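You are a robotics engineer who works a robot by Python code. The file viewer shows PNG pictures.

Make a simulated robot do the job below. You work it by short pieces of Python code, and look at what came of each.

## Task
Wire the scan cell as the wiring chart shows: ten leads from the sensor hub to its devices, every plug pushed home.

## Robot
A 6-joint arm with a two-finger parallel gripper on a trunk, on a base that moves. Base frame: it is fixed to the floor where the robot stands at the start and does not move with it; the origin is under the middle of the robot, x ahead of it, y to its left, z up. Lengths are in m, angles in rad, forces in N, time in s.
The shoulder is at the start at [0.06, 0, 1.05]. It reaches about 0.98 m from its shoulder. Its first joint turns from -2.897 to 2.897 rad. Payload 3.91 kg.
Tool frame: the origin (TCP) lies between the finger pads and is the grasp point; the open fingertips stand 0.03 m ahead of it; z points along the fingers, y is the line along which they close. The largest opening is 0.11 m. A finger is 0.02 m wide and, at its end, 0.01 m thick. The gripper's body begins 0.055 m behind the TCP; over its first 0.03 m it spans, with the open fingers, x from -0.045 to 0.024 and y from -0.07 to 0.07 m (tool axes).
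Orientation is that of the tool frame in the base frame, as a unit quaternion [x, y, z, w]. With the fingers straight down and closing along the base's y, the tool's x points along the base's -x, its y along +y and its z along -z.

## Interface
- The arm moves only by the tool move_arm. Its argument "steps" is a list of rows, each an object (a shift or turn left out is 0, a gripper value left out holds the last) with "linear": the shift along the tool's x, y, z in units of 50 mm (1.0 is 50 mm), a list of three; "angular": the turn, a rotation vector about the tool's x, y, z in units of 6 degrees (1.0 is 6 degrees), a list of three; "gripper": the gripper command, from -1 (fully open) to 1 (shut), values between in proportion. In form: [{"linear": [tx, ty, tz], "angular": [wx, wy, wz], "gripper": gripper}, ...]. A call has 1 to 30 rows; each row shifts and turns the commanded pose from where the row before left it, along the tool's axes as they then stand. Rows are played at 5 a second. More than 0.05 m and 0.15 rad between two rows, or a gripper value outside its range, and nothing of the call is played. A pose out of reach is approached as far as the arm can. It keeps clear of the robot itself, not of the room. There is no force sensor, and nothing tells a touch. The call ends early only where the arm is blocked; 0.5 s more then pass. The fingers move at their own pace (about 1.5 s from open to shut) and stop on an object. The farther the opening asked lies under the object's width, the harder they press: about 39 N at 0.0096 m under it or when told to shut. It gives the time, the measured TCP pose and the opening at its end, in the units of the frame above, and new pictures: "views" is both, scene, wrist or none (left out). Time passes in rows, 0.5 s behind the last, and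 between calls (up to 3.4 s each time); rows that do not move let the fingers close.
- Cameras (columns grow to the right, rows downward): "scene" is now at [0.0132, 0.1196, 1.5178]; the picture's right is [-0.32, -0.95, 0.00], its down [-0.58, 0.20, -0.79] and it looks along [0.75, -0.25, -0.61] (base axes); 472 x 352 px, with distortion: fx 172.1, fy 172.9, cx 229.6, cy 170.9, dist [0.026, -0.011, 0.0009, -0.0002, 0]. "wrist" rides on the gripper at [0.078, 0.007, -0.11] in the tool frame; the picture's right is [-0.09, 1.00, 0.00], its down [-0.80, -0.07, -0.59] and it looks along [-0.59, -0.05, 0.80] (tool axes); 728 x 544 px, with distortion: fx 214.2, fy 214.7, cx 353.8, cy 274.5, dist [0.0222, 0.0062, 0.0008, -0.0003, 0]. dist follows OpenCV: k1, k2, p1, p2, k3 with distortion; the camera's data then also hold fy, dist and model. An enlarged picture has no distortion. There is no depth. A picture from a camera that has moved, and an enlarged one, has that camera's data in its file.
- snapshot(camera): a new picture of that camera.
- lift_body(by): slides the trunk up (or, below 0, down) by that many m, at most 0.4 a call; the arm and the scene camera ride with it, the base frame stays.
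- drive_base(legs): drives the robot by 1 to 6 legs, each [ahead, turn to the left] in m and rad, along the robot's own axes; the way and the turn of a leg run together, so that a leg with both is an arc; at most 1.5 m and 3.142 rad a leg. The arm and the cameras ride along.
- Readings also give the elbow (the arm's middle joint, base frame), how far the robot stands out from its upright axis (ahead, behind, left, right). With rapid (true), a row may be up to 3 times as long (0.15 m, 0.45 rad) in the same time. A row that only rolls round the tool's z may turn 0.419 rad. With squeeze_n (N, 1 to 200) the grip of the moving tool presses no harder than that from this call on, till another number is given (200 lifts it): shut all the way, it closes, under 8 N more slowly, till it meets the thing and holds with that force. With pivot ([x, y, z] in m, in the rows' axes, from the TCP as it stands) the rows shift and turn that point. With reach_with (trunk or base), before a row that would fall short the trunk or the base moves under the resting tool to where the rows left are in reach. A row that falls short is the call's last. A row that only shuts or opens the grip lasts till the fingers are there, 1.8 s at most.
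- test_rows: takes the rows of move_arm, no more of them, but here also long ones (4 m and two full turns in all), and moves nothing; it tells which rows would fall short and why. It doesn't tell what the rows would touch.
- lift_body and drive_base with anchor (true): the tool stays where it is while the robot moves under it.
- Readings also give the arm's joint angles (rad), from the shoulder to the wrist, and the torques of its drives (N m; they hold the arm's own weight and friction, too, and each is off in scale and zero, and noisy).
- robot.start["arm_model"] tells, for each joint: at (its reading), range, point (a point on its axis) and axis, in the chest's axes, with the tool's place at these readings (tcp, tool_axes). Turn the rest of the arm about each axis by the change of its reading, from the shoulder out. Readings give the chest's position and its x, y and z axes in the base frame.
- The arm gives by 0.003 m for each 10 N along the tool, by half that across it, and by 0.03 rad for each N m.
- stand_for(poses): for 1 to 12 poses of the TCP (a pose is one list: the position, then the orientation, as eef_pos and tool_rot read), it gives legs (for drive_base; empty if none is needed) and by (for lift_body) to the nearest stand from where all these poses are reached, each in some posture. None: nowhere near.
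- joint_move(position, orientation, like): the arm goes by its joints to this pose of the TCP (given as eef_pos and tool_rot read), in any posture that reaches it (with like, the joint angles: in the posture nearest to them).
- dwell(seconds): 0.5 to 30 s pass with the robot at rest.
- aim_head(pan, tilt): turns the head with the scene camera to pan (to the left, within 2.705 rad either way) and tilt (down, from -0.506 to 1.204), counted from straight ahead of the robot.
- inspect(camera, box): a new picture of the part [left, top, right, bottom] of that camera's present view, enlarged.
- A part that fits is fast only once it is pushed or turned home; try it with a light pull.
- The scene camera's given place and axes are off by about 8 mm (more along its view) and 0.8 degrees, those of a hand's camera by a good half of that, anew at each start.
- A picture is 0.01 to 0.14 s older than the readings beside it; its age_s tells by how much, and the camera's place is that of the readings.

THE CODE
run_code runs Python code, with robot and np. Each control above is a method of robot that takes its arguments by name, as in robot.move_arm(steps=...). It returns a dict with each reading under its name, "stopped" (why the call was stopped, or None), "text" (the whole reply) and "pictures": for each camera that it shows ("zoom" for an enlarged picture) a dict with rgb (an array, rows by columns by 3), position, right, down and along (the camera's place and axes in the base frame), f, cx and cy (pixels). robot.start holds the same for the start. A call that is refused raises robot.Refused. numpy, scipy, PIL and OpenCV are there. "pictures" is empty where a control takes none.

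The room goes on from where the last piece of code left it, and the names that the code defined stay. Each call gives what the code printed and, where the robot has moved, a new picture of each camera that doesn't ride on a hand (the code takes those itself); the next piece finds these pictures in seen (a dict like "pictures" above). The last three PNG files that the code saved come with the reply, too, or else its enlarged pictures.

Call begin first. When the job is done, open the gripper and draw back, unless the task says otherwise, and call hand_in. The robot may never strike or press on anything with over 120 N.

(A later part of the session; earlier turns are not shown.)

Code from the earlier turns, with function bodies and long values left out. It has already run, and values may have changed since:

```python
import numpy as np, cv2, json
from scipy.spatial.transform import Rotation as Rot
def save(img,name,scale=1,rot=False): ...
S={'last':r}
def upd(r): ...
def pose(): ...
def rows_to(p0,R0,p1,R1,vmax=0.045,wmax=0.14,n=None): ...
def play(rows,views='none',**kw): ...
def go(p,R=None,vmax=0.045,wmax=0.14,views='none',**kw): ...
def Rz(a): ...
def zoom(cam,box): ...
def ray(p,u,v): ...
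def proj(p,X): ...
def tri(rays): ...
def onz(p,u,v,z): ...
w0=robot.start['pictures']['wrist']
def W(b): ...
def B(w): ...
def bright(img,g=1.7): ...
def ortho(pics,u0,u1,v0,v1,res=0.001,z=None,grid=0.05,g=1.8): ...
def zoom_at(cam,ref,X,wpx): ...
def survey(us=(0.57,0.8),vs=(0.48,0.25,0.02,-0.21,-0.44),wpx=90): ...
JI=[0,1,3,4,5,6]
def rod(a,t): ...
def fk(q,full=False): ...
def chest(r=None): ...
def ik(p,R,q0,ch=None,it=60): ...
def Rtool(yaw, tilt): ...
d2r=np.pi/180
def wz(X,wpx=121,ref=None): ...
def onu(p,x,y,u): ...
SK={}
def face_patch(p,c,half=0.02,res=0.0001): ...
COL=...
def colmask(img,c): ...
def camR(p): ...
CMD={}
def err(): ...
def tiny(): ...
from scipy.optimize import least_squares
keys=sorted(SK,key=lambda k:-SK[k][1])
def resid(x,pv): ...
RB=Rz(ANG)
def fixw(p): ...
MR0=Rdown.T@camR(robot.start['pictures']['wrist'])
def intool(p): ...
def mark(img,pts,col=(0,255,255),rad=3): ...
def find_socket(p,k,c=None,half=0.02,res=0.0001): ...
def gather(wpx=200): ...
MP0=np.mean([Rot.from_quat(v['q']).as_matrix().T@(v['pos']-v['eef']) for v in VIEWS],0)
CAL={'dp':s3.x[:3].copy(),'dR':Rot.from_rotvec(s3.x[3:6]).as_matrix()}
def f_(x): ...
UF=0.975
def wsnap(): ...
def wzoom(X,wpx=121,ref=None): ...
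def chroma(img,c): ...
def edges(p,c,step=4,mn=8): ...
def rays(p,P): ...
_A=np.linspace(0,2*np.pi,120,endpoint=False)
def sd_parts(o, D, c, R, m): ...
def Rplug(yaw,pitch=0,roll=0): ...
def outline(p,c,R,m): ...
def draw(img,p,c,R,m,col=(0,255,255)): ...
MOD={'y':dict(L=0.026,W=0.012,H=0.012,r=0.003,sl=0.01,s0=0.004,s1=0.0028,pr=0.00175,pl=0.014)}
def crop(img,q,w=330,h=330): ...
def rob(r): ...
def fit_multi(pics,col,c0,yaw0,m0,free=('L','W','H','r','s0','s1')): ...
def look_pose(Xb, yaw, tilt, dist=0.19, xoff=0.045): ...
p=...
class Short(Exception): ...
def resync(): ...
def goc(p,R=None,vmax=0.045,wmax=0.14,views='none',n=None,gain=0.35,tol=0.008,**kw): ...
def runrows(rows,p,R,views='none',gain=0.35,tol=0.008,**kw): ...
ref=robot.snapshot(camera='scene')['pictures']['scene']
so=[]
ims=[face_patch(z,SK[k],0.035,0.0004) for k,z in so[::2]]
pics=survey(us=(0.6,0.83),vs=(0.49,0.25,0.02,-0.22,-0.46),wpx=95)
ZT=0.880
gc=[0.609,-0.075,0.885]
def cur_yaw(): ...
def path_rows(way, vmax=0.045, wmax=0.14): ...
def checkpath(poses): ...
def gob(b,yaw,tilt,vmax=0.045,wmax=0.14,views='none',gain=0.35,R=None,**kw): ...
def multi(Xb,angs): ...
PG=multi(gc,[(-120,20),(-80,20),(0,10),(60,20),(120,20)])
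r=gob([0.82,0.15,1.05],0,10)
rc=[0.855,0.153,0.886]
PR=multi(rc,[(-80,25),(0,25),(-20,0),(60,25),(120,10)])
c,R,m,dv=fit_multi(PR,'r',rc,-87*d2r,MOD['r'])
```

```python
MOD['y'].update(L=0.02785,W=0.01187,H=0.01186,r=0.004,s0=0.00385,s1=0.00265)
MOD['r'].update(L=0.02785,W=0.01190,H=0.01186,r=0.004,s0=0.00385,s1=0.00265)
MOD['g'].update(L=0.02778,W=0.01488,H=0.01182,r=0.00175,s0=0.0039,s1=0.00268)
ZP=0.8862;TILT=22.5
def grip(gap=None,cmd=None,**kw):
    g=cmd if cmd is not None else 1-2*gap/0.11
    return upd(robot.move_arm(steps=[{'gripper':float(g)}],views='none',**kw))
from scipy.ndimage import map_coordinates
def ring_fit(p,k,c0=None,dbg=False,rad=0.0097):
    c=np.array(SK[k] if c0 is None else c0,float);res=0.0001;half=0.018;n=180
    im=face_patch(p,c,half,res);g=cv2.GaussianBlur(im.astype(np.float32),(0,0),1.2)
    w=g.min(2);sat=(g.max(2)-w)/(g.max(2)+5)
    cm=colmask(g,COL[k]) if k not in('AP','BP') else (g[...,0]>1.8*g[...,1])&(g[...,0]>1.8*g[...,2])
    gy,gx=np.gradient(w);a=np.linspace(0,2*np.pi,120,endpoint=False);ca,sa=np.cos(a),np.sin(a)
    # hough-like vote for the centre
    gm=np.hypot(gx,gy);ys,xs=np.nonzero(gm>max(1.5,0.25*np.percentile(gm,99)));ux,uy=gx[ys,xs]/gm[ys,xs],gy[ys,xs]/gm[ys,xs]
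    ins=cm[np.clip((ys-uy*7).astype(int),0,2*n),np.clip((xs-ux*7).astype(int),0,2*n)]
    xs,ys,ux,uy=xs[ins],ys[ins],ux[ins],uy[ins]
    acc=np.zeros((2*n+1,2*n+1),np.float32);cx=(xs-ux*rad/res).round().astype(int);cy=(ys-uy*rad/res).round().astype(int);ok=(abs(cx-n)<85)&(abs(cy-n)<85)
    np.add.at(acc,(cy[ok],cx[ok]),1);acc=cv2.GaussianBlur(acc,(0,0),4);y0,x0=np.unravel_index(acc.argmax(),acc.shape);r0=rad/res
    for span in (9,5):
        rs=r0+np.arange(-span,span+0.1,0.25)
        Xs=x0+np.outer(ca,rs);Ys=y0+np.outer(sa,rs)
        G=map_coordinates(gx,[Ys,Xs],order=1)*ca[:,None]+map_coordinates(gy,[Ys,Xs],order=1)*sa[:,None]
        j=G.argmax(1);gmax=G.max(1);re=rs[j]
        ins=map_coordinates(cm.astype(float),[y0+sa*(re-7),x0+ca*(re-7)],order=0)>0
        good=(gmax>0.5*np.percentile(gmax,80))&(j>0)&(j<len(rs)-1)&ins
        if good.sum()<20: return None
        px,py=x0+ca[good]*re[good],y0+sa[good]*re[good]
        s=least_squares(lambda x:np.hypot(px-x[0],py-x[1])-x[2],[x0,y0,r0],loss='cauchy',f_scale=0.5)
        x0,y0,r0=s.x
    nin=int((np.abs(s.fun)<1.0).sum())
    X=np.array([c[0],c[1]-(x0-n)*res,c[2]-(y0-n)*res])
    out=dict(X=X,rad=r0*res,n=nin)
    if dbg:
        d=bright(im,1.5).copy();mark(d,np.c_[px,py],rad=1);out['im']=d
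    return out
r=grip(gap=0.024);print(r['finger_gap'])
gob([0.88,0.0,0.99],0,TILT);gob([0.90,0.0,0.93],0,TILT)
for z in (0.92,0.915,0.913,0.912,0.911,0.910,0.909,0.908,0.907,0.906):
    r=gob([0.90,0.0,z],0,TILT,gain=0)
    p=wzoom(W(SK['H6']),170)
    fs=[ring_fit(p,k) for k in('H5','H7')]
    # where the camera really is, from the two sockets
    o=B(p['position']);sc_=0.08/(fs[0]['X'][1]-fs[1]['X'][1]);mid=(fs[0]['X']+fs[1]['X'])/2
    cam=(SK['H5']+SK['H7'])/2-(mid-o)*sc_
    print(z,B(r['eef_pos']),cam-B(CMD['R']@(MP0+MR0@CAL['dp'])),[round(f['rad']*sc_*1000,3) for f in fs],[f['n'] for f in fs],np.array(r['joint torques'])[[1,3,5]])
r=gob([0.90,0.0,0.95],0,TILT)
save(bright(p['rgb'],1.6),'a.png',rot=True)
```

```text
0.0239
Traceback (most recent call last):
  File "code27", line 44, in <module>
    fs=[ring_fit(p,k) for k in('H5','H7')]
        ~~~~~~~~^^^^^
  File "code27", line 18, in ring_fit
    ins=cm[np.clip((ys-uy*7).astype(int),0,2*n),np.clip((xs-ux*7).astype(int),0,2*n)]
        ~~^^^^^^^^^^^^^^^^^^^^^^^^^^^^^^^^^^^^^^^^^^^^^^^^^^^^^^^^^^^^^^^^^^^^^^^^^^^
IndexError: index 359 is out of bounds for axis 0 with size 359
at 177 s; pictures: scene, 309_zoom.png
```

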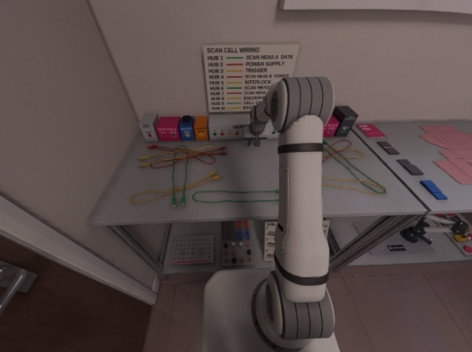

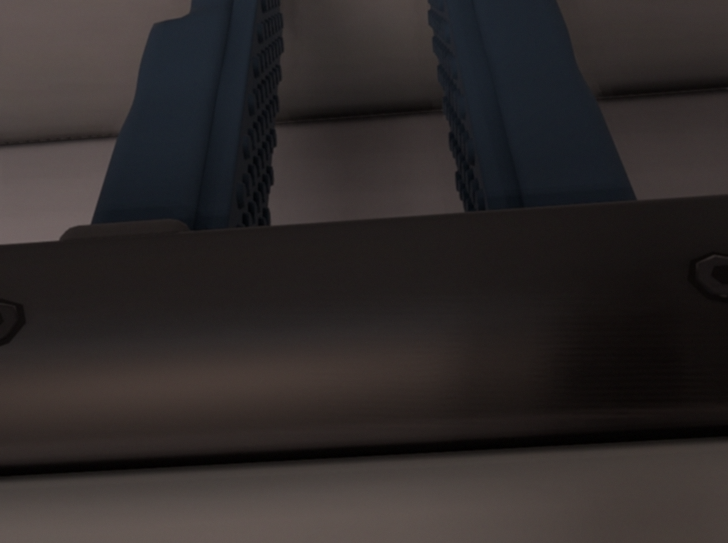

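```python
def face_patch(p,c,half=0.02,res=0.0001):
    n=int(round(half/res));a=np.arange(-n,n+1)*res
    V,Zz=np.meshgrid(c[1]-a,c[2]-a)
    P=W(np.stack([np.full_like(V,c[0]),V,Zz],-1).reshape(-1,3))
    q=proj(p,P).reshape(V.shape+(2,)).astype(np.float32)
    return cv2.remap(p['rgb'],q[...,0],q[...,1],cv2.INTER_LINEAR)
ims=[]
for z in (0.916,0.914,0.913,0.912,0.911,0.910,0.909,0.908,0.907):
    r=gob([0.90,0.0,z],0,TILT,gain=0)
    p=wzoom(W([0.975,0.0,0.88]),121)
    # rectify with the commanded camera pose so that a stalled hand shows as a shift
    pc=dict(p);pc['position']=CMD['p']+CMD['R']@(MP0+MR0@CAL['dp']);pc['right'],pc['down'],pc['along']=(CMD['R']@MR0@CAL['dR']).T
    im=face_patch(pc,[0.975,0.0,0.88],0.01);prof=cv2.GaussianBlur(im.astype(np.float32),(0,0),2).sum(2)[:,60:140].mean(1)
    print(z,B(r['eef_pos']),'edge z',0.88-(prof.argmin()-100)*1e-4,np.array(r['joint torques'])[[1,3,5]]);ims.append(im)
r=gob([0.90,0.0,0.96],0,TILT)
save(bright(np.hstack(ims),2),'a.png')
```

```text
0.916 [ 0.9001 -0.0007  0.9159] edge z 0.8829 [-22.48  -9.5   -0.36]
0.914 [0.8992 0.001  0.9134] edge z 0.8829 [-21.98  -9.14  -0.39]
0.913 [0.9017 0.0005 0.9121] edge z 0.8831 [-21.87  -9.17  -0.41]
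0.912 [ 0.8997 -0.0003  0.9125] edge z 0.8829 [-21.31  -9.77  -0.36]
0.911 [ 0.8997 -0.0002  0.9123] edge z 0.882 [-19.96  -8.3   -0.33]
0.91 [ 0.8997 -0.0002  0.9123] edge z 0.8809 [-17.79  -6.37  -0.07]
0.909 [ 0.8997 -0.0002  0.9123] edge z 0.8798 [-18.26  -6.32   0.  ]
0.908 [ 0.8996 -0.0002  0.9123] edge z 0.8787 [-15.01  -5.15   0.15]
0.907 [ 0.8996 -0.0002  0.9123] edge z 0.8776 [-14.14  -4.55   0.29]
at 182 s; pictures: scene, a.png
```

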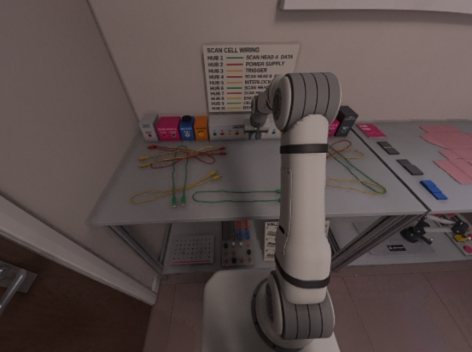

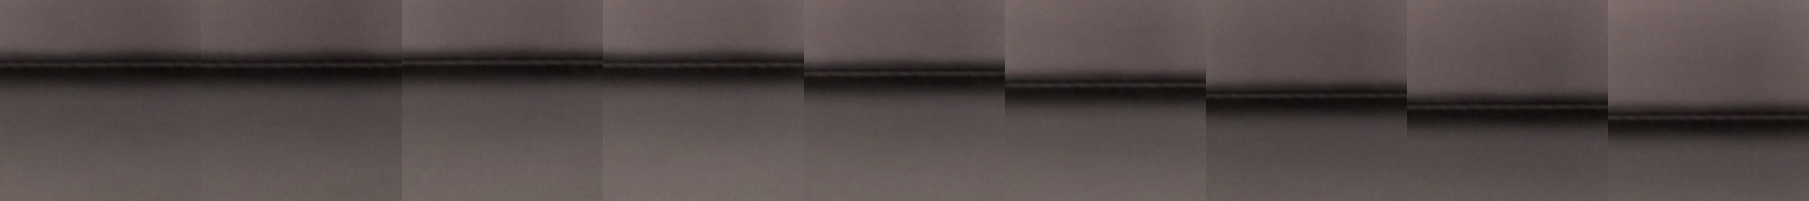

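```python
ZG=0.9126
r=gob([0.92,0.0,0.96],0,TILT)
ims=[]
for k in ('H5','H6','H7'):
    p=wzoom(W(SK[k]),121);f=ring_fit(p,k,dbg=True)
    print(k,None if f is None else (f['X']-SK[k],f['rad'],f['n']))
    if f: ims.append(f['im'])
save(np.hstack(ims),'b.png')
gob([0.8,-0.1,1.08],0,10);gob([0.42,-0.5,1.2],-30,0)
ref=robot.snapshot(camera='scene')['pictures']['scene']
ims=[]
for vv in (0.5,0.3,0.1,-0.1,-0.3,-0.5):
    z=zoom_at('scene',ref,W([0.975,vv,0.96]),79);im=bright(face_patch(z,[0.975,vv,0.97],0.1,0.000625),1.8).copy()
    for zz in np.arange(0.88,1.07,0.02):
        y=int(160-(zz-0.97)/0.000625);cv2.line(im,(0,y),(15,y),(0,255,255),1);cv2.putText(im,'%.2f'%zz,(16,y+4),0,0.35,(0,255,255),1)
    ims.append(im)
save(np.hstack(ims),'a.png')
```

```text
H5 (array([ 0.    , -0.0017,  0.0014]), np.float64(0.010586151311177312), 28)
H6 (array([ 0.    , -0.0014,  0.0014]), np.float64(0.01053401186047194), 103)
H7 (array([ 0.    , -0.0011,  0.0015]), np.float64(0.010547536512410942), 28)
at 187 s; pictures: scene, b.png, a.png
```

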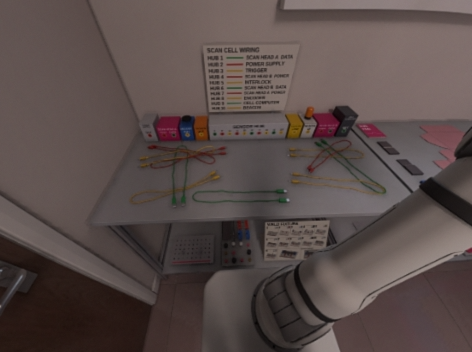

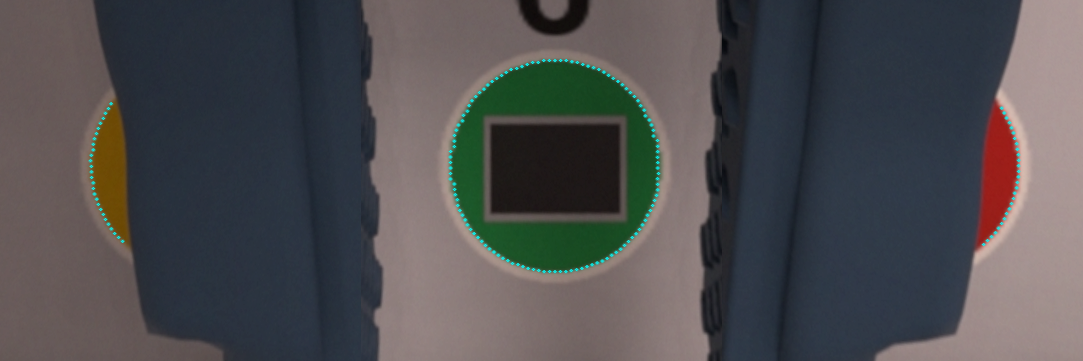

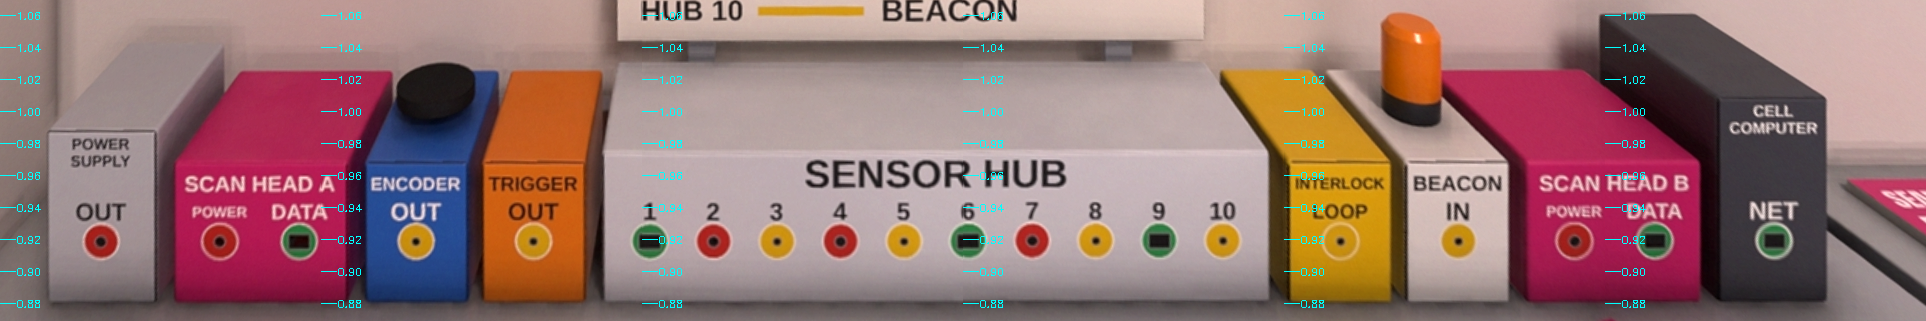

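```python
def cmdcam(p):
    p=dict(p);p['position']=CMD['p']+CMD['R']@(MP0+MR0@CAL['dp']);p['right'],p['down'],p['along']=(CMD['R']@MR0@CAL['dR']).T;return p
def tzoom(Xt,wpx=121):
    # zoom of the wrist camera at a point given in the tool frame; pose of the picture is in the tool frame
    return intool(zoom_at('wrist',intool(w0),Xt,wpx))
def fit1(p,col,c0,R0,prior,gates=(0.003,0.0015,0.0007,0.0004),mask=None):
    m=MOD[col];P=edges(p,col)
    if mask is not None: P=P[mask(P)]
    o,D=rays(p,P);x=np.zeros(6)
    un=lambda x:(c0+R0@x[:3],R0@Rot.from_rotvec(x[3:]).as_matrix())
    for gate in gates:
        c,R=un(x);b,cn=sd_parts(o,D,c,R,m);s=np.minimum(b,cn)
        far=sd_parts(o,D,c,R,dict(m,sl=m['sl']-0.003))[1]
        sel=(np.abs(s)<gate)&((b<cn)|(far<cn+0.0005));Ds=D[sel]
        def f(x):
            c,R=un(x);r_=np.minimum(*sd_parts(o,Ds,c,R,m))/(0.0001 if gate<0.001 else 0.0003)
            return np.r_[0.35*np.sign(r_)*np.sqrt(np.log1p(r_*r_)),prior(c,R)]
        s_=least_squares(f,x,x_scale=[1e-3]*3+[0.05]*3,max_nfev=30,diff_step=None);x=s_.x
    c,R=un(x);res=np.minimum(*sd_parts(o,Ds,c,R,m))
    return c,R,dict(n=int((np.abs(res)<0.0002).sum()),nsel=len(res),med=float(np.median(np.abs(res))*1000),P=P[sel],res=res)
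def coarse(p,col,b,yaw,span=0.008,dyaw=14):
    v=chroma(p['rgb'],col);mk=(v>max(10,0.3*np.percentile(v,99.5))).astype(np.uint8);best=None;m=MOD[col]
    sd=cv2.distanceTransform(1-mk,cv2.DIST_L2,3)-cv2.distanceTransform(mk,cv2.DIST_L2,3)
    for y in np.arange(yaw-dyaw,yaw+dyaw+0.1,3.5):
        R=Rplug(y*d2r);c=W(b);h=outline(p,c,R,m)[0];h=np.r_[h,h[:1]];s=np.r_[0,np.cumsum(np.linalg.norm(np.diff(h,axis=0),axis=1))];t=np.linspace(0,s[-1],70)
        pts=np.c_[np.interp(t,s,h[:,0]),np.interp(t,s,h[:,1])];q0=proj(p,c)
        g=np.arange(-span,span+1e-6,0.001);cs=np.array([[b[0]+a,b[1]+e,b[2]] for a in g for e in g]);qs=proj(p,W(cs))
        Q=(pts[None]+(qs-q0)[:,None]).round().astype(int);xs=np.clip(Q[...,0],0,v.shape[1]-1);ys=np.clip(Q[...,1],0,v.shape[0]-1)
        sc=np.minimum(np.abs(sd[ys,xs]),10).mean(1)+0.3*np.clip(sd[np.clip(qs[:,1].astype(int),0,v.shape[0]-1),np.clip(qs[:,0].astype(int),0,v.shape[1]-1)]+25,0,30)
        i=sc.argmin()
        if best is None or sc[i]<best[0]: best=(sc[i],cs[i],y)
    return best
def ypr(R):
    y,p_,r_=Rot.from_matrix(RB.T@R).as_euler('ZYX');return np.degrees([y,-p_,r_])
FWD=0.0105
def grasp_pos(b,yaw,fwd=None):
    fwd=FWD if fwd is None else fwd
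    return np.array([b[0]-fwd*np.cos(yaw*d2r),b[1]-fwd*np.sin(yaw*d2r),ZG])
def view_plug(col,b,yaw,zs=0.0015,roll=0,do_coarse=True):
    b=np.array([b[0],b[1],b[2] if len(b)>2 else ZP])
    p=cmdcam(wzoom(W(b),121))
    if do_coarse: _,b,yaw=coarse(p,col,b,yaw)
    R0=Rplug(yaw*d2r,0,roll*d2r)
    def prior(c,R):
        a=Rot.from_matrix(R0.T@R).as_rotvec();return [(c[2]-b[2])/zs,a[0]/0.15,a[1]/0.06]
    c,R,info=fit1(p,col,W(b),R0,prior)
    a=ypr(R);a[0]+=360*np.round((yaw-a[0])/360)
    print('plug',col,B(c),'ypr',a.round(1),'n',info['n'],info['nsel'],'med %.3f'%info['med'])
    im=draw(bright(p['rgb'],1.7),p,c,R,MOD[col])
    return B(c),a,im,p
def hover(b,yaw,h=0.05,tilt=TILT,**kw):
    return gob(grasp_pos(b,yaw)+[0,0,h],yaw,tilt,**kw)
def pads(im,p,b,yaw,gap,tilt=TILT):
    # where the fingertips will stand
    R=Rtool(yaw*d2r,tilt*d2r);t=W(grasp_pos(b,yaw))
    for s_ in(1,-1):
        X=np.array([[0.01,s_*gap/2,0.03],[-0.01,s_*gap/2,0.03],[-0.01,s_*(gap/2+0.01),0.03],[0.01,s_*(gap/2+0.01),0.03]])@R.T+t;X[:,2]=ZT+0.003
        cv2.polylines(im,[proj(p,X).round().astype(np.int32)],True,(255,0,255),1,cv2.LINE_AA)
    return im
gob([0.8,0.0,1.08],-60,10)
b,yaw=[0.897,0.157],-74
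hover(b,yaw,0.08)
b,a,im,p=view_plug('r',b,yaw)
save(pads(im,p,b,a[0],0.022),'a.png',rot=True)
```

```text
plug r [0.896  0.1554 0.8868] ypr [-66.5  -2.2   3.2] n 233 253 med 0.040
at 193 s; pictures: scene, a.png
```

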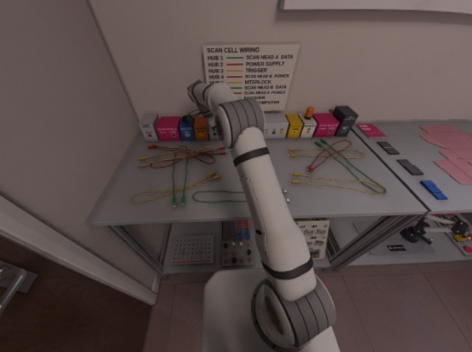

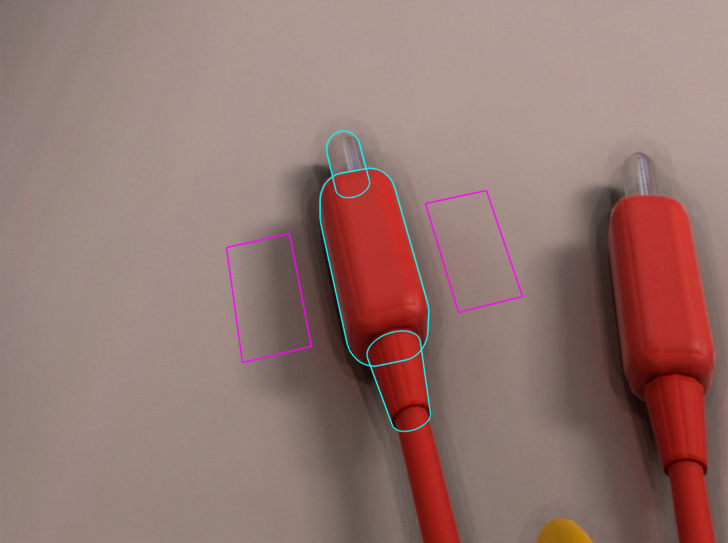

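```python
HAND={}
def inhand(col,c0=None,R0=None,show=True,sig=(0.002,0.0005,0.002,0.05,0.05,0.03)):
    c0=HAND['c'] if c0 is None else c0;R0=HAND['R'] if R0 is None else R0
    p=tzoom(c0+R0[:,0]*0.008,121)
    def prior(c,R):
        return np.r_[R0.T@(c-c0),Rot.from_matrix(R0.T@R).as_rotvec()]/np.array(sig)
    c,R,info=fit1(p,col,c0,R0,prior)
    m=MOD[col];tip=c+R[:,0]*(0.014+m['pl'])
    Rn=Rtool(0,TILT*d2r)
    print('in hand: c',(B(Rn@c)*1000).round(2),'tip',(B(Rn@tip)*1000).round(2),'ypr',ypr(Rn@R).round(2),'n',info['n'],info['nsel'],'med %.3f'%info['med'])
    im=draw(bright(p['rgb'],2.0),p,c,R,m)
    mark(im,info['P'][np.abs(info['res'])>0.0002],(255,255,0),1)
    return c,R,im,p
def pick(col,b,yaw,gap=None,roll=0,tilt=TILT,fwd=None):
    gap=gap or MOD[col]['W']+0.010
    grip(gap=gap)
    gob(grasp_pos(b,yaw,fwd)+[0,0,0.022],yaw,tilt,vmax=0.03)
    b,a,im,p=view_plug(col,b,yaw,roll=roll);yaw=a[0]
    g=grasp_pos(b,yaw,fwd)
    gob(g+[0,0,0.012],yaw,tilt,gain=0)
    r=gob(g,yaw,tilt,vmax=0.006,gain=0)
    r=grip(cmd=1.0);print('gap',r['finger_gap'],'err',err()[0])
    Rw=Rplug(*(np.array([yaw,a[1],roll])*d2r));c=CMD['R'].T@(W(b)-CMD['p']);c[1]=0
    HAND.update(c=c,R=CMD['R'].T@Rw,col=col)
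    r=gob(g+[0,0,0.03],yaw,tilt,vmax=0.01,gain=0);print('gap',r['finger_gap'])
    c,R,im2,p2=inhand(col);HAND.update(c=c,R=R,p=p2)
    return im,im2
im,im2=pick('r',b,a[0])
save(np.hstack([im2,im]),'a.png',1.3,rot=True)
```

```text
plug r [0.8956 0.1564 0.8876] ypr [-67.1  -4.6   0.4] n 257 264 med 0.041
gap 0.0106 err [ 0.4709  0.7608 -0.1   ]
gap 0.0106
in hand: c [ 13.48   0.37 -25.83] tip [ 37.46   0.44 -26.95] ypr [ 0.18 -2.66 -0.92] n 140 146 med 0.044
at 198 s; pictures: scene, a.png
```

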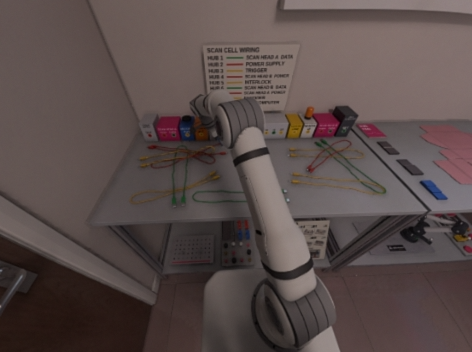

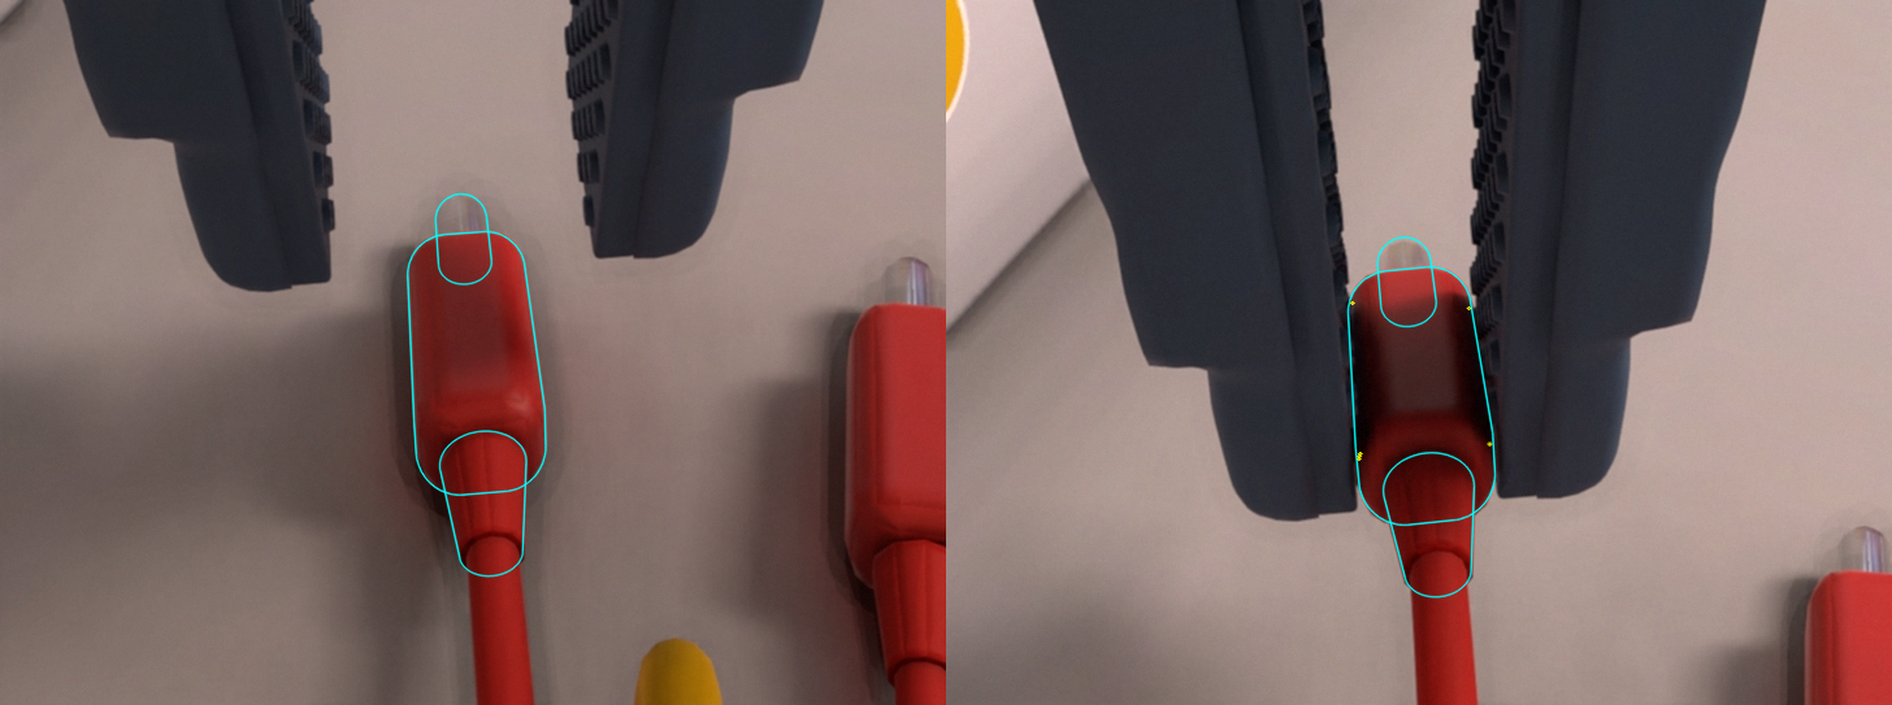

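```python
RDISC=0.0105
def ins_R():
    pitch=ypr(Rtool(0,TILT*d2r)@HAND['R'])[1]
    return Rtool(0,(TILT-pitch)*d2r),TILT-pitch
def tip_t(): return HAND['c']+HAND['R'][:,0]*(0.014+MOD[HAND['col']]['pl'])
def tip_b(): return B(CMD['p']+CMD['R']@tip_t())
def tip_to(b,vmax=0.045,gain=0,**kw):
    R,t=ins_R();return gob(np.array(b)-B(R@tip_t()),0,t,vmax=vmax,gain=gain,**kw)
def see_socket(k,c0=None):
    c0=SK[k] if c0 is None else c0
    raw=wzoom(W(c0),121);p=cmdcam(raw)
    f=ring_fit(p,k,c0,dbg=True,rad=RDISC)
    if f is None: print('no ring');return None,bright(p['rgb'],2.0),p
    o=B(p['position']);d=f['X']-o
    u_ring=o[0]+d[0]*RDISC/f['rad']
    u_read=UF+o[0]-B(raw['position'])[0];u_eef=UF+B(CMD['p'])[0]-B(S['last']['eef_pos'])[0]
    wr=min(f['n'],50)/50*2
    u=(wr*u_ring+u_read+0.5*u_eef+0.5*UF)/(wr+2)
    X=o+d*(u-o[0])/d[0]
    print(k,'u ring/read/eef (mm)',(np.array([u_ring,u_read,u_eef])-UF).round(4)*1000,'n',f['n'],'X-SK',((X-SK[k])*1000).round(2))
    im=bright(p['rgb'],2.0);mark(im,proj(p,W(X+RDISC*np.c_[0*_A,np.cos(_A),np.sin(_A)][::3])),(255,255,255),1);mark(im,proj(p,W(X)),(255,0,255),2)
    return X,im,p
def overlay(im,p):
    return draw(im,p,CMD['p']+CMD['R']@HAND['c'],CMD['R']@HAND['R'],MOD[HAND['col']])
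k='H2'
gob([0.89,0.157,0.97],-67,TILT)
gob([0.89,0.157,0.97],0,TILT)
tip_to(SK[k]+[-0.022,0,-0.003],gain=0.35)
c,R,im2,p2=inhand('r');HAND.update(c=c,R=R,p=p2)
X,im,p=see_socket(k)
save(np.hstack([overlay(im,p),im2]),'a.png',1.3,rot=True)
```

```text
in hand: c [ 14.89   0.32 -27.19] tip [ 38.89   0.3  -27.48] ypr [-0.05 -0.71 -0.01] n 141 163 med 0.046
H2 u ring/read/eef (mm) [1.1 2.8 1.7] n 74 X-SK [1.46 1.75 0.44]
at 204 s; pictures: scene, a.png
```

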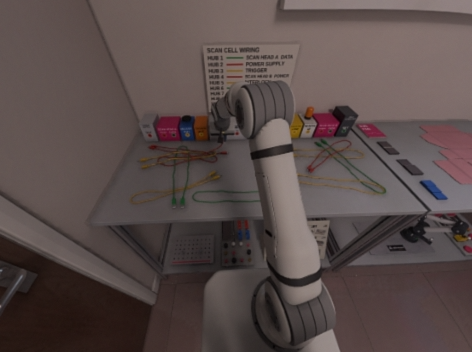

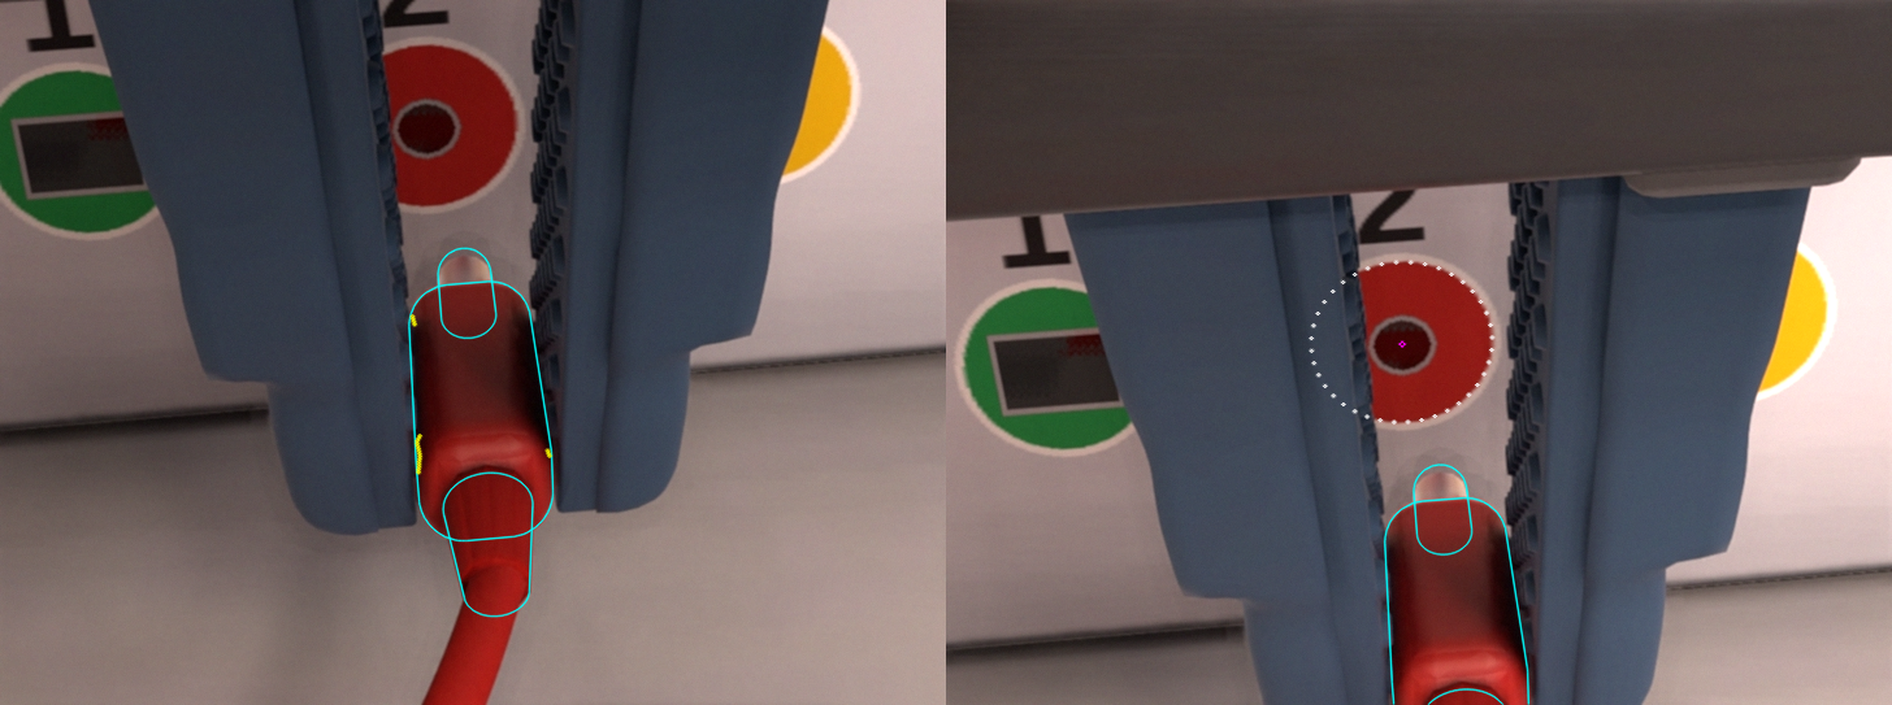

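```python
Rn=Rtool(0,TILT*d2r)
HAND['c']=Rn.T@W([0.0140,0.00035,-0.0264]);HAND['R']=Rn.T@Rplug(0,-1.6*d2r)
def force_est(t0):
    r=S['last'];q=np.array(r['joint angles']);pp,RR,pts,axs=fk(q,True);J=np.cross(axs,pp-pts)
    dt=(np.array(r['joint torques'])-t0)[JI];w=np.array([1,1,1.5,5,5,5.])
    F=np.linalg.lstsq(J*w[:,None],dt*w,rcond=None)[0];return B(chest()[1]@F).round(0)
tip_to(X+[-0.012,0,0],vmax=0.01)
X,im,p=see_socket(k,X);ims=[crop(overlay(im,p),proj(p,W(X))-[0,60],380,480)]
t0=None
for d in (-0.004,-0.001,0.001,0.003):
    r=tip_to(X+[d,0,0],vmax=0.003)
    if t0 is None: t0=np.array(r['joint torques'])
    p=cmdcam(wzoom(W(X),121));im=bright(p['rgb'],2.0);mark(im,proj(p,W(X+RDISC*np.c_[0*_A,np.cos(_A),np.sin(_A)][::3])),(255,255,255),1)
    ims.append(crop(overlay(im,p),proj(p,W(X))-[0,60],380,480));print(d,err()[0],force_est(t0))
save(np.hstack(ims[::-1]),'a.png',rot=True)
```

```text
H2 u ring/read/eef (mm) [0.4 1.1 1.9] n 45 X-SK [ 0.7  -0.46  0.26]
-0.004 [-0.6945 -0.0123  0.8443] [0. 0. 0.]
-0.001 [-1.2565  1.0201  1.0443] [ 0. -0. -0.]
0.001 [0.0677 0.2991 0.7443] [ 0.  0. -0.]
0.003 [-1.4994  0.1872  0.6443] [ 0. -0.  0.]
at 208 s; pictures: scene, a.png
```

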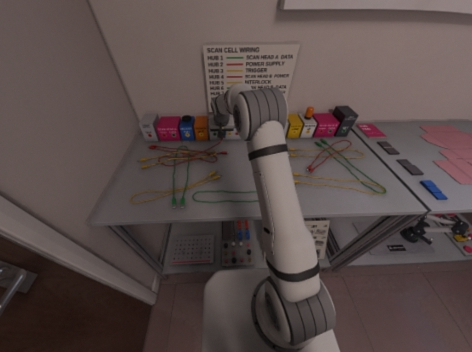

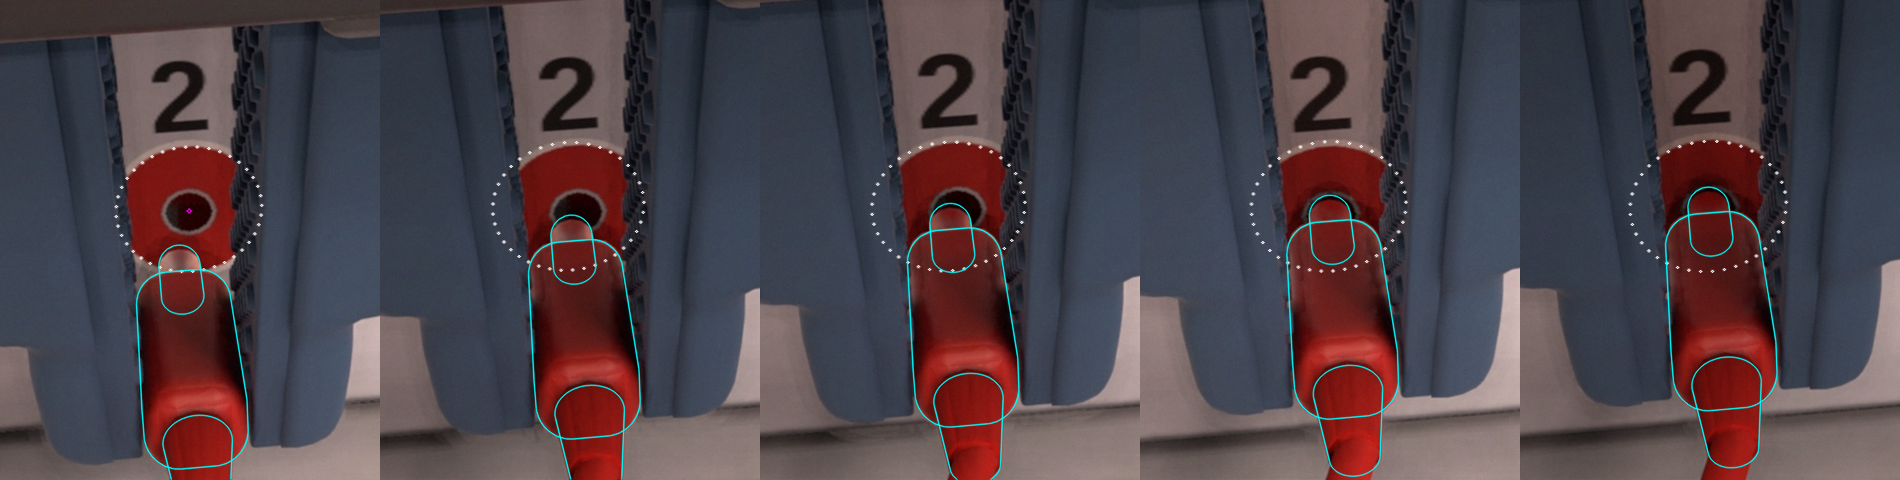

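```python
def lag(X,k):
    # apparent shift of the socket's ring against where the command puts it
    p=cmdcam(wzoom(W(X),121));im=face_patch(p,X,0.03);return p,im
ims=[];FP=[]
for d in (0.005,0.007,0.009,0.010,0.011,0.012,0.013,0.014):
    r=tip_to(X+[d,0,0],vmax=0.002,tol=0.012)
    p,fp=lag(X,k);FP.append(fp)
    T=FP[0][60:215,245:355];res=cv2.matchTemplate(cv2.cvtColor(fp,cv2.COLOR_RGB2GRAY),cv2.cvtColor(T,cv2.COLOR_RGB2GRAY),cv2.TM_CCOEFF_NORMED);_,mx,_,loc=cv2.minMaxLoc(res)
    im=bright(p['rgb'],2.0);mark(im,proj(p,W(X+RDISC*np.c_[0*_A,np.cos(_A),np.sin(_A)][::3])),(255,255,255),1)
    ims.append(crop(overlay(im,p),proj(p,W(X))-[0,60],240,440));print(d,err()[0],force_est(t0),r['joint torques'],'shift v,z mm',-(loc[0]-245)/10,-(loc[1]-60)/10,round(mx,2))
save(np.hstack(ims[::-1]),'a.png',rot=True)
```

```text
0.005 [-1.7668  1.1711  2.0443] [ 0. -0.  0.] [1.0, -24.11, -0.29, -10.51, -0.07, -0.4, 0.02] shift v,z mm 0.0 0.0 1.0
0.007 [-2.5724  1.3242  0.6443] [5. 0. 1.] [1.14, -24.74, -0.45, -12.46, -0.28, -1.31, -0.08] shift v,z mm 0.2 1.2 0.99
0.009 [-2.7292 -0.1225 -0.9557] [4. 2. 3.] [-0.34, -26.18, -0.31, -13.24, 0.03, -1.44, -0.1] shift v,z mm 1.4 3.3 0.93
0.01 [-1.6473  1.1406 -1.5557] [6. 3. 5.] [-0.53, -27.66, -0.39, -14.14, -0.12, -2.01, -0.12] shift v,z mm 1.5 3.2 0.93
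0.011 [-2.6473  1.1406 -1.5557] [6. 2. 4.] [-0.58, -26.78, -0.29, -13.75, -0.22, -1.89, -0.02] shift v,z mm 1.5 3.8 0.92
0.012 [-3.2352  1.1265 -1.5557] [8. 2. 4.] [0.36, -26.64, -0.34, -14.52, -0.18, -2.18, -0.09] shift v,z mm 1.5 4.2 0.91
0.013 [-6.0589 -0.3882  0.1443] [10.  2.  4.] [0.43, -26.85, -0.47, -15.41, -0.24, -2.5, -0.08] shift v,z mm 1.5 4.4 0.9
0.014 [-6.9402 -0.4651  0.2443] [11.  0.  4.] [2.11, -26.53, -0.56, -15.37, -0.59, -2.49, -0.01] shift v,z mm 1.5 4.9 0.88
at 212 s; pictures: scene, a.png
```

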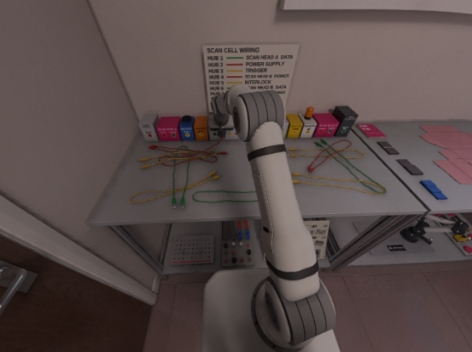

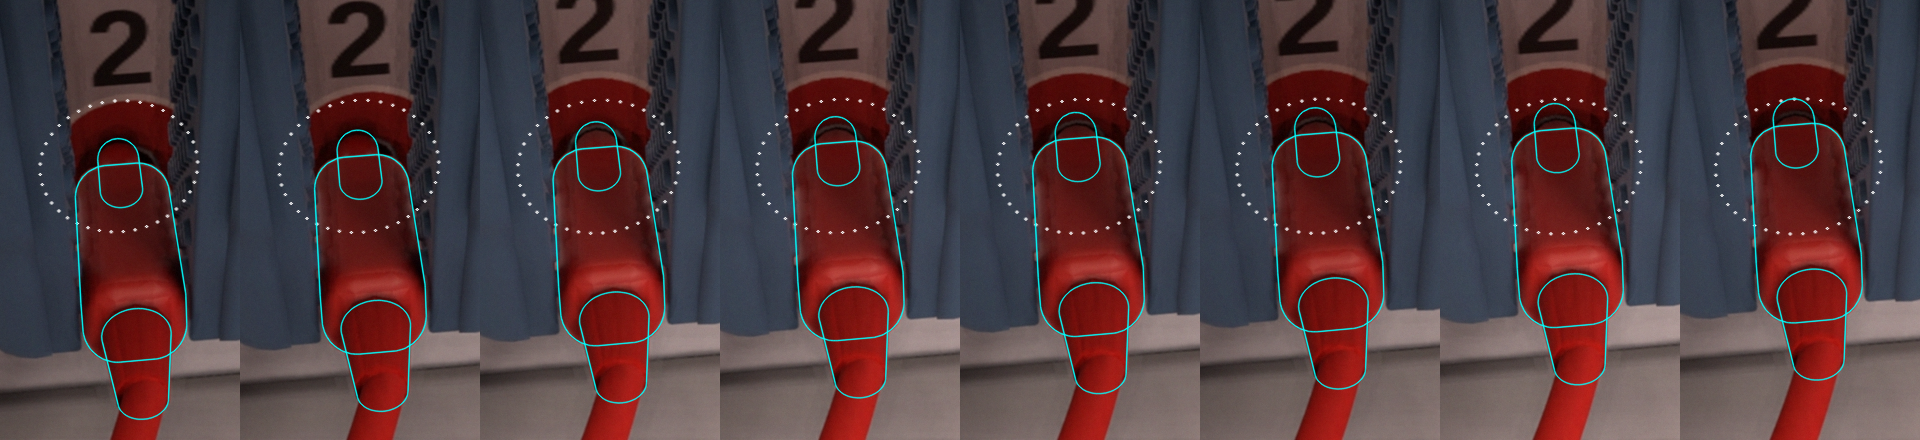

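```python
ims=[]
print(err())
for d in (0.016,0.018,0.020,0.022):
    r=tip_to(X+[d,0,-0.001],vmax=0.002,tol=0.02)
    p=tzoom(tip_t(),121)
    im=bright(p['rgb'],2.2)
    ims.append(crop(draw(im,p,HAND['c'],HAND['R'],MOD['r']),proj(p,tip_t())-[0,40],400,500));F=force_est(t0);print(d,err(),F,r['joint torques'],r['finger_gap'])
    if F[0]>32: break
save(np.hstack(ims[::-1]),'a.png',rot=True)
```

```text
(array([-6.9402, -0.4651,  0.2443]), array([-0.1228, 15.5655,  1.892 ]))
0.016 (array([-4.6732, -1.2914, -1.5557]), array([ 0.498 , 13.6596, -0.0097])) [10.  2.  2.] [0.47, -26.05, -0.42, -14.21, -0.31, -2.44, -0.07] 0.0106
0.018 (array([-4.1306, -0.7479,  0.2443]), array([-1.6564, 11.4638,  1.5638])) [10.  3.  2.] [0.09, -26.07, -0.49, -14.16, -0.25, -2.48, -0.04] 0.0106
0.02 (array([-6.0328, -0.727 ,  0.4443]), array([-1.6528, 15.4018, -0.4688])) [16.  3.  2.] [1.18, -26.14, -0.39, -16.41, -0.45, -3.53, -0.09] 0.0106
0.022 (array([-7.935 , -0.7061,  0.5443]), array([-2.0649, 19.3003, -0.5568])) [22.  2.  2.] [2.46, -26.32, -0.51, -18.29, -0.63, -4.52, -0.11] 0.0106
at 214 s; pictures: scene, a.png
```

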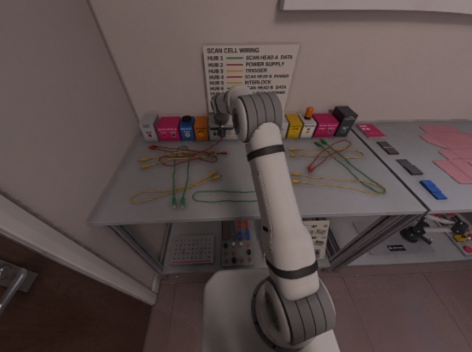

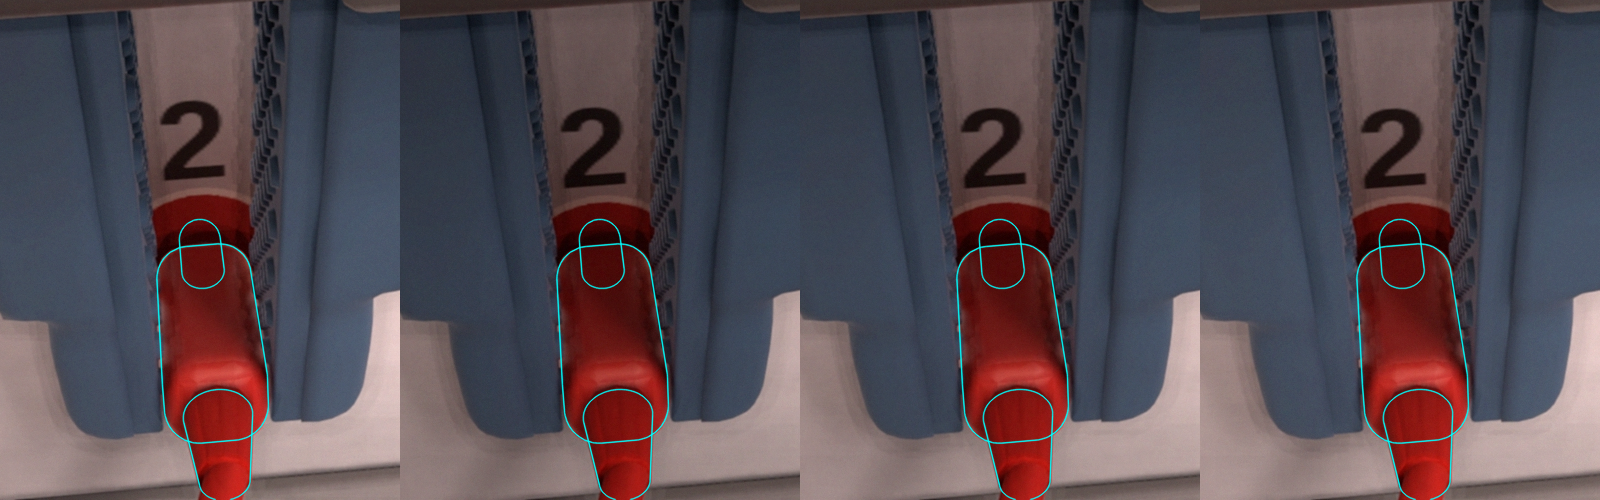

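```python
ims=[]
for d in (0.015,0.013,0.0145):
    r=tip_to(X+[d,0,-0.0015],vmax=0.003,tol=0.02)
    p=tzoom(tip_t(),121)
    ims.append(crop(draw(bright(p['rgb'],2.2),p,HAND['c'],HAND['R'],MOD['r']),proj(p,tip_t())-[0,40],400,500));print(d,err(),force_est(t0))
r=grip(gap=0.024)
raw=wzoom(W(X+[-0.014,0,0]),121);p=cmdcam(raw);f=ring_fit(p,k,X,rad=RDISC);print(f,X,err())
c0=W(X+[-0.014,0,0]);c0=c0;R0=Rplug(0)
# plug on the line of sight used before
c,R,info=fit1(p,'r',CMD['p']+CMD['R']@HAND['c'],R0,lambda c,R:Rot.from_matrix(R0.T@R).as_rotvec()/0.01)
Rn=Rtool(0,TILT*d2r)
print('plug',B(c),ypr(R),'rel',B(Rn@CMD['R'].T@(c-CMD['p'])),info['n'],info['nsel'],'cam',B(p['position']))
im=draw(bright(p['rgb'],2.2),p,c,R,MOD['r']);mark(im,info['P'],(255,255,0),1)
ims.append(crop(im,proj(p,c),500,500))
save(np.hstack(ims[::-1]),'a.png',rot=True)
```

```text
0.015 (array([-1.3262, -0.7897,  0.6443]), array([-0.5809,  5.2596, -0.455 ])) [3. 3. 2.]
0.013 (array([ 0.5551, -0.7128,  0.4443]), array([-2.3234, -0.8252,  1.206 ])) [-6.  3.  2.]
0.0145 (array([-0.868 , -0.5941,  0.5443]), array([-4.0583,  0.9575, -1.1972])) [1. 3. 2.]
{'X': array([0.9757, 0.1558, 0.922 ]), 'rad': np.float64(0.010491723411639479), 'n': 87} [0.9757 0.1569 0.9215] (array([-0.9226,  2.053 ,  0.1443]), array([-4.0583,  0.9575, -1.1972]))
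plug [0.9657 0.1562 0.9189] [-1.1099  0.0446  0.1274] rel [ 0.0134 -0.0003 -0.0274] 148 154 cam [0.843  0.1601 1.0171]
at 217 s; pictures: scene, a.png
```

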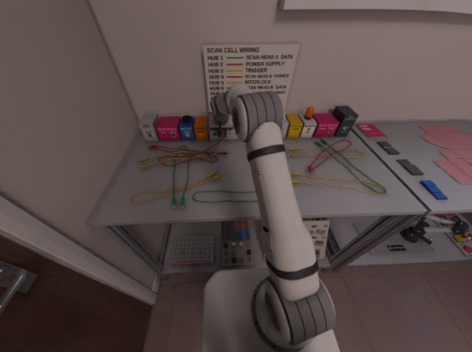

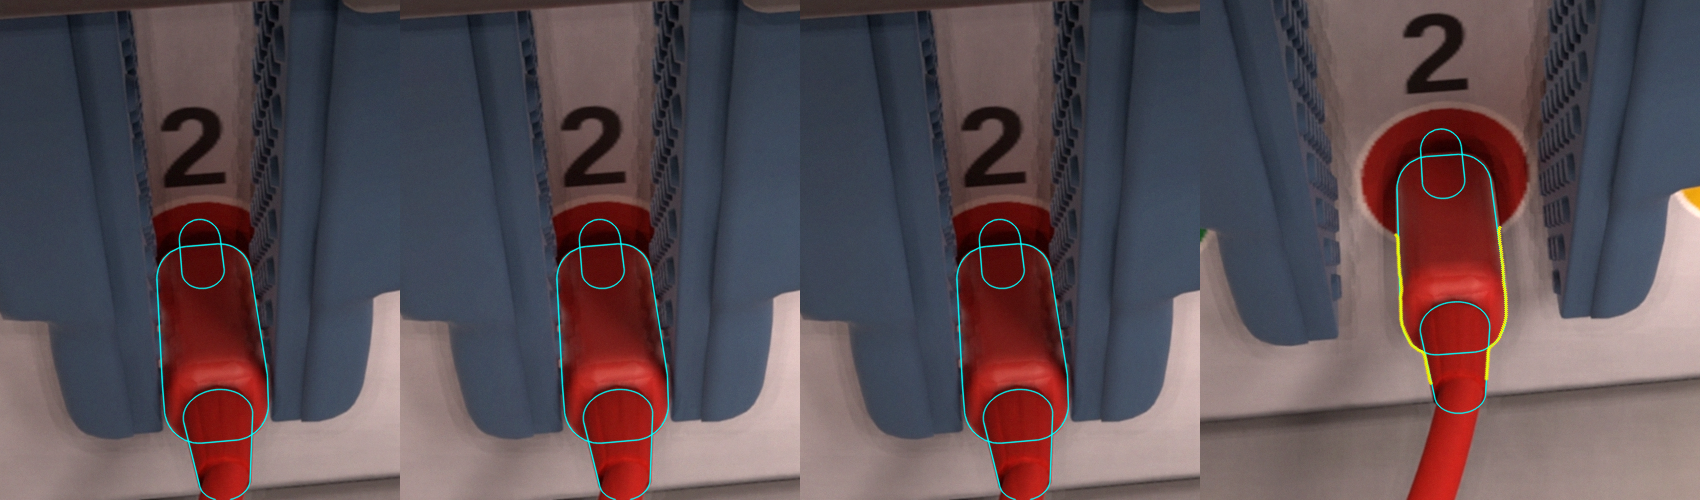

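```python
cur=B(CMD['p']);gob(cur+[-0.01,0,0.05],0,TILT,vmax=0.02);grip(gap=0.09)
hc=SK['H2']+[-0.014,0,0];PH=[]
for yaw,tilt,xo in [(0,10,0.0),(60,30,0.02),(90,30,0.02),(-70,30,0.02)]:
    p_,R_=look_pose(hc,yaw,tilt,0.23,xo);b_=B(p_);b_[0]=min(b_[0],0.89);b_[2]=max(b_[2],1.02);gob(b_,yaw,tilt)
    PH.append(wzoom(W(hc),121))
ims=[]
for p in PH:
    f=ring_fit(p,'H2',rad=RDISC);print(f and (f['X']-SK['H2'],f['rad'],f['n']))
    ims.append(crop(draw(bright(p['rgb'],2.0),p,W(hc+(f['X']-SK['H2'] if f else 0)),Rplug(0),MOD['r']),proj(p,W(hc)),320,320))
save(np.hstack(ims),'a.png',1.5,rot=True)
```

```text
(array([0.    , 0.0005, 0.0003]), np.float64(0.010533486058449832), 91)
(array([ 0.    , -0.001 ,  0.0001]), np.float64(0.010528025037031949), 83)
(array([ 0.    , -0.0028,  0.0034]), np.float64(0.010415276370583922), 82)
(array([0.    , 0.0022, 0.0003]), np.float64(0.010527338553301931), 89)
at 229 s; pictures: scene, a.png
```

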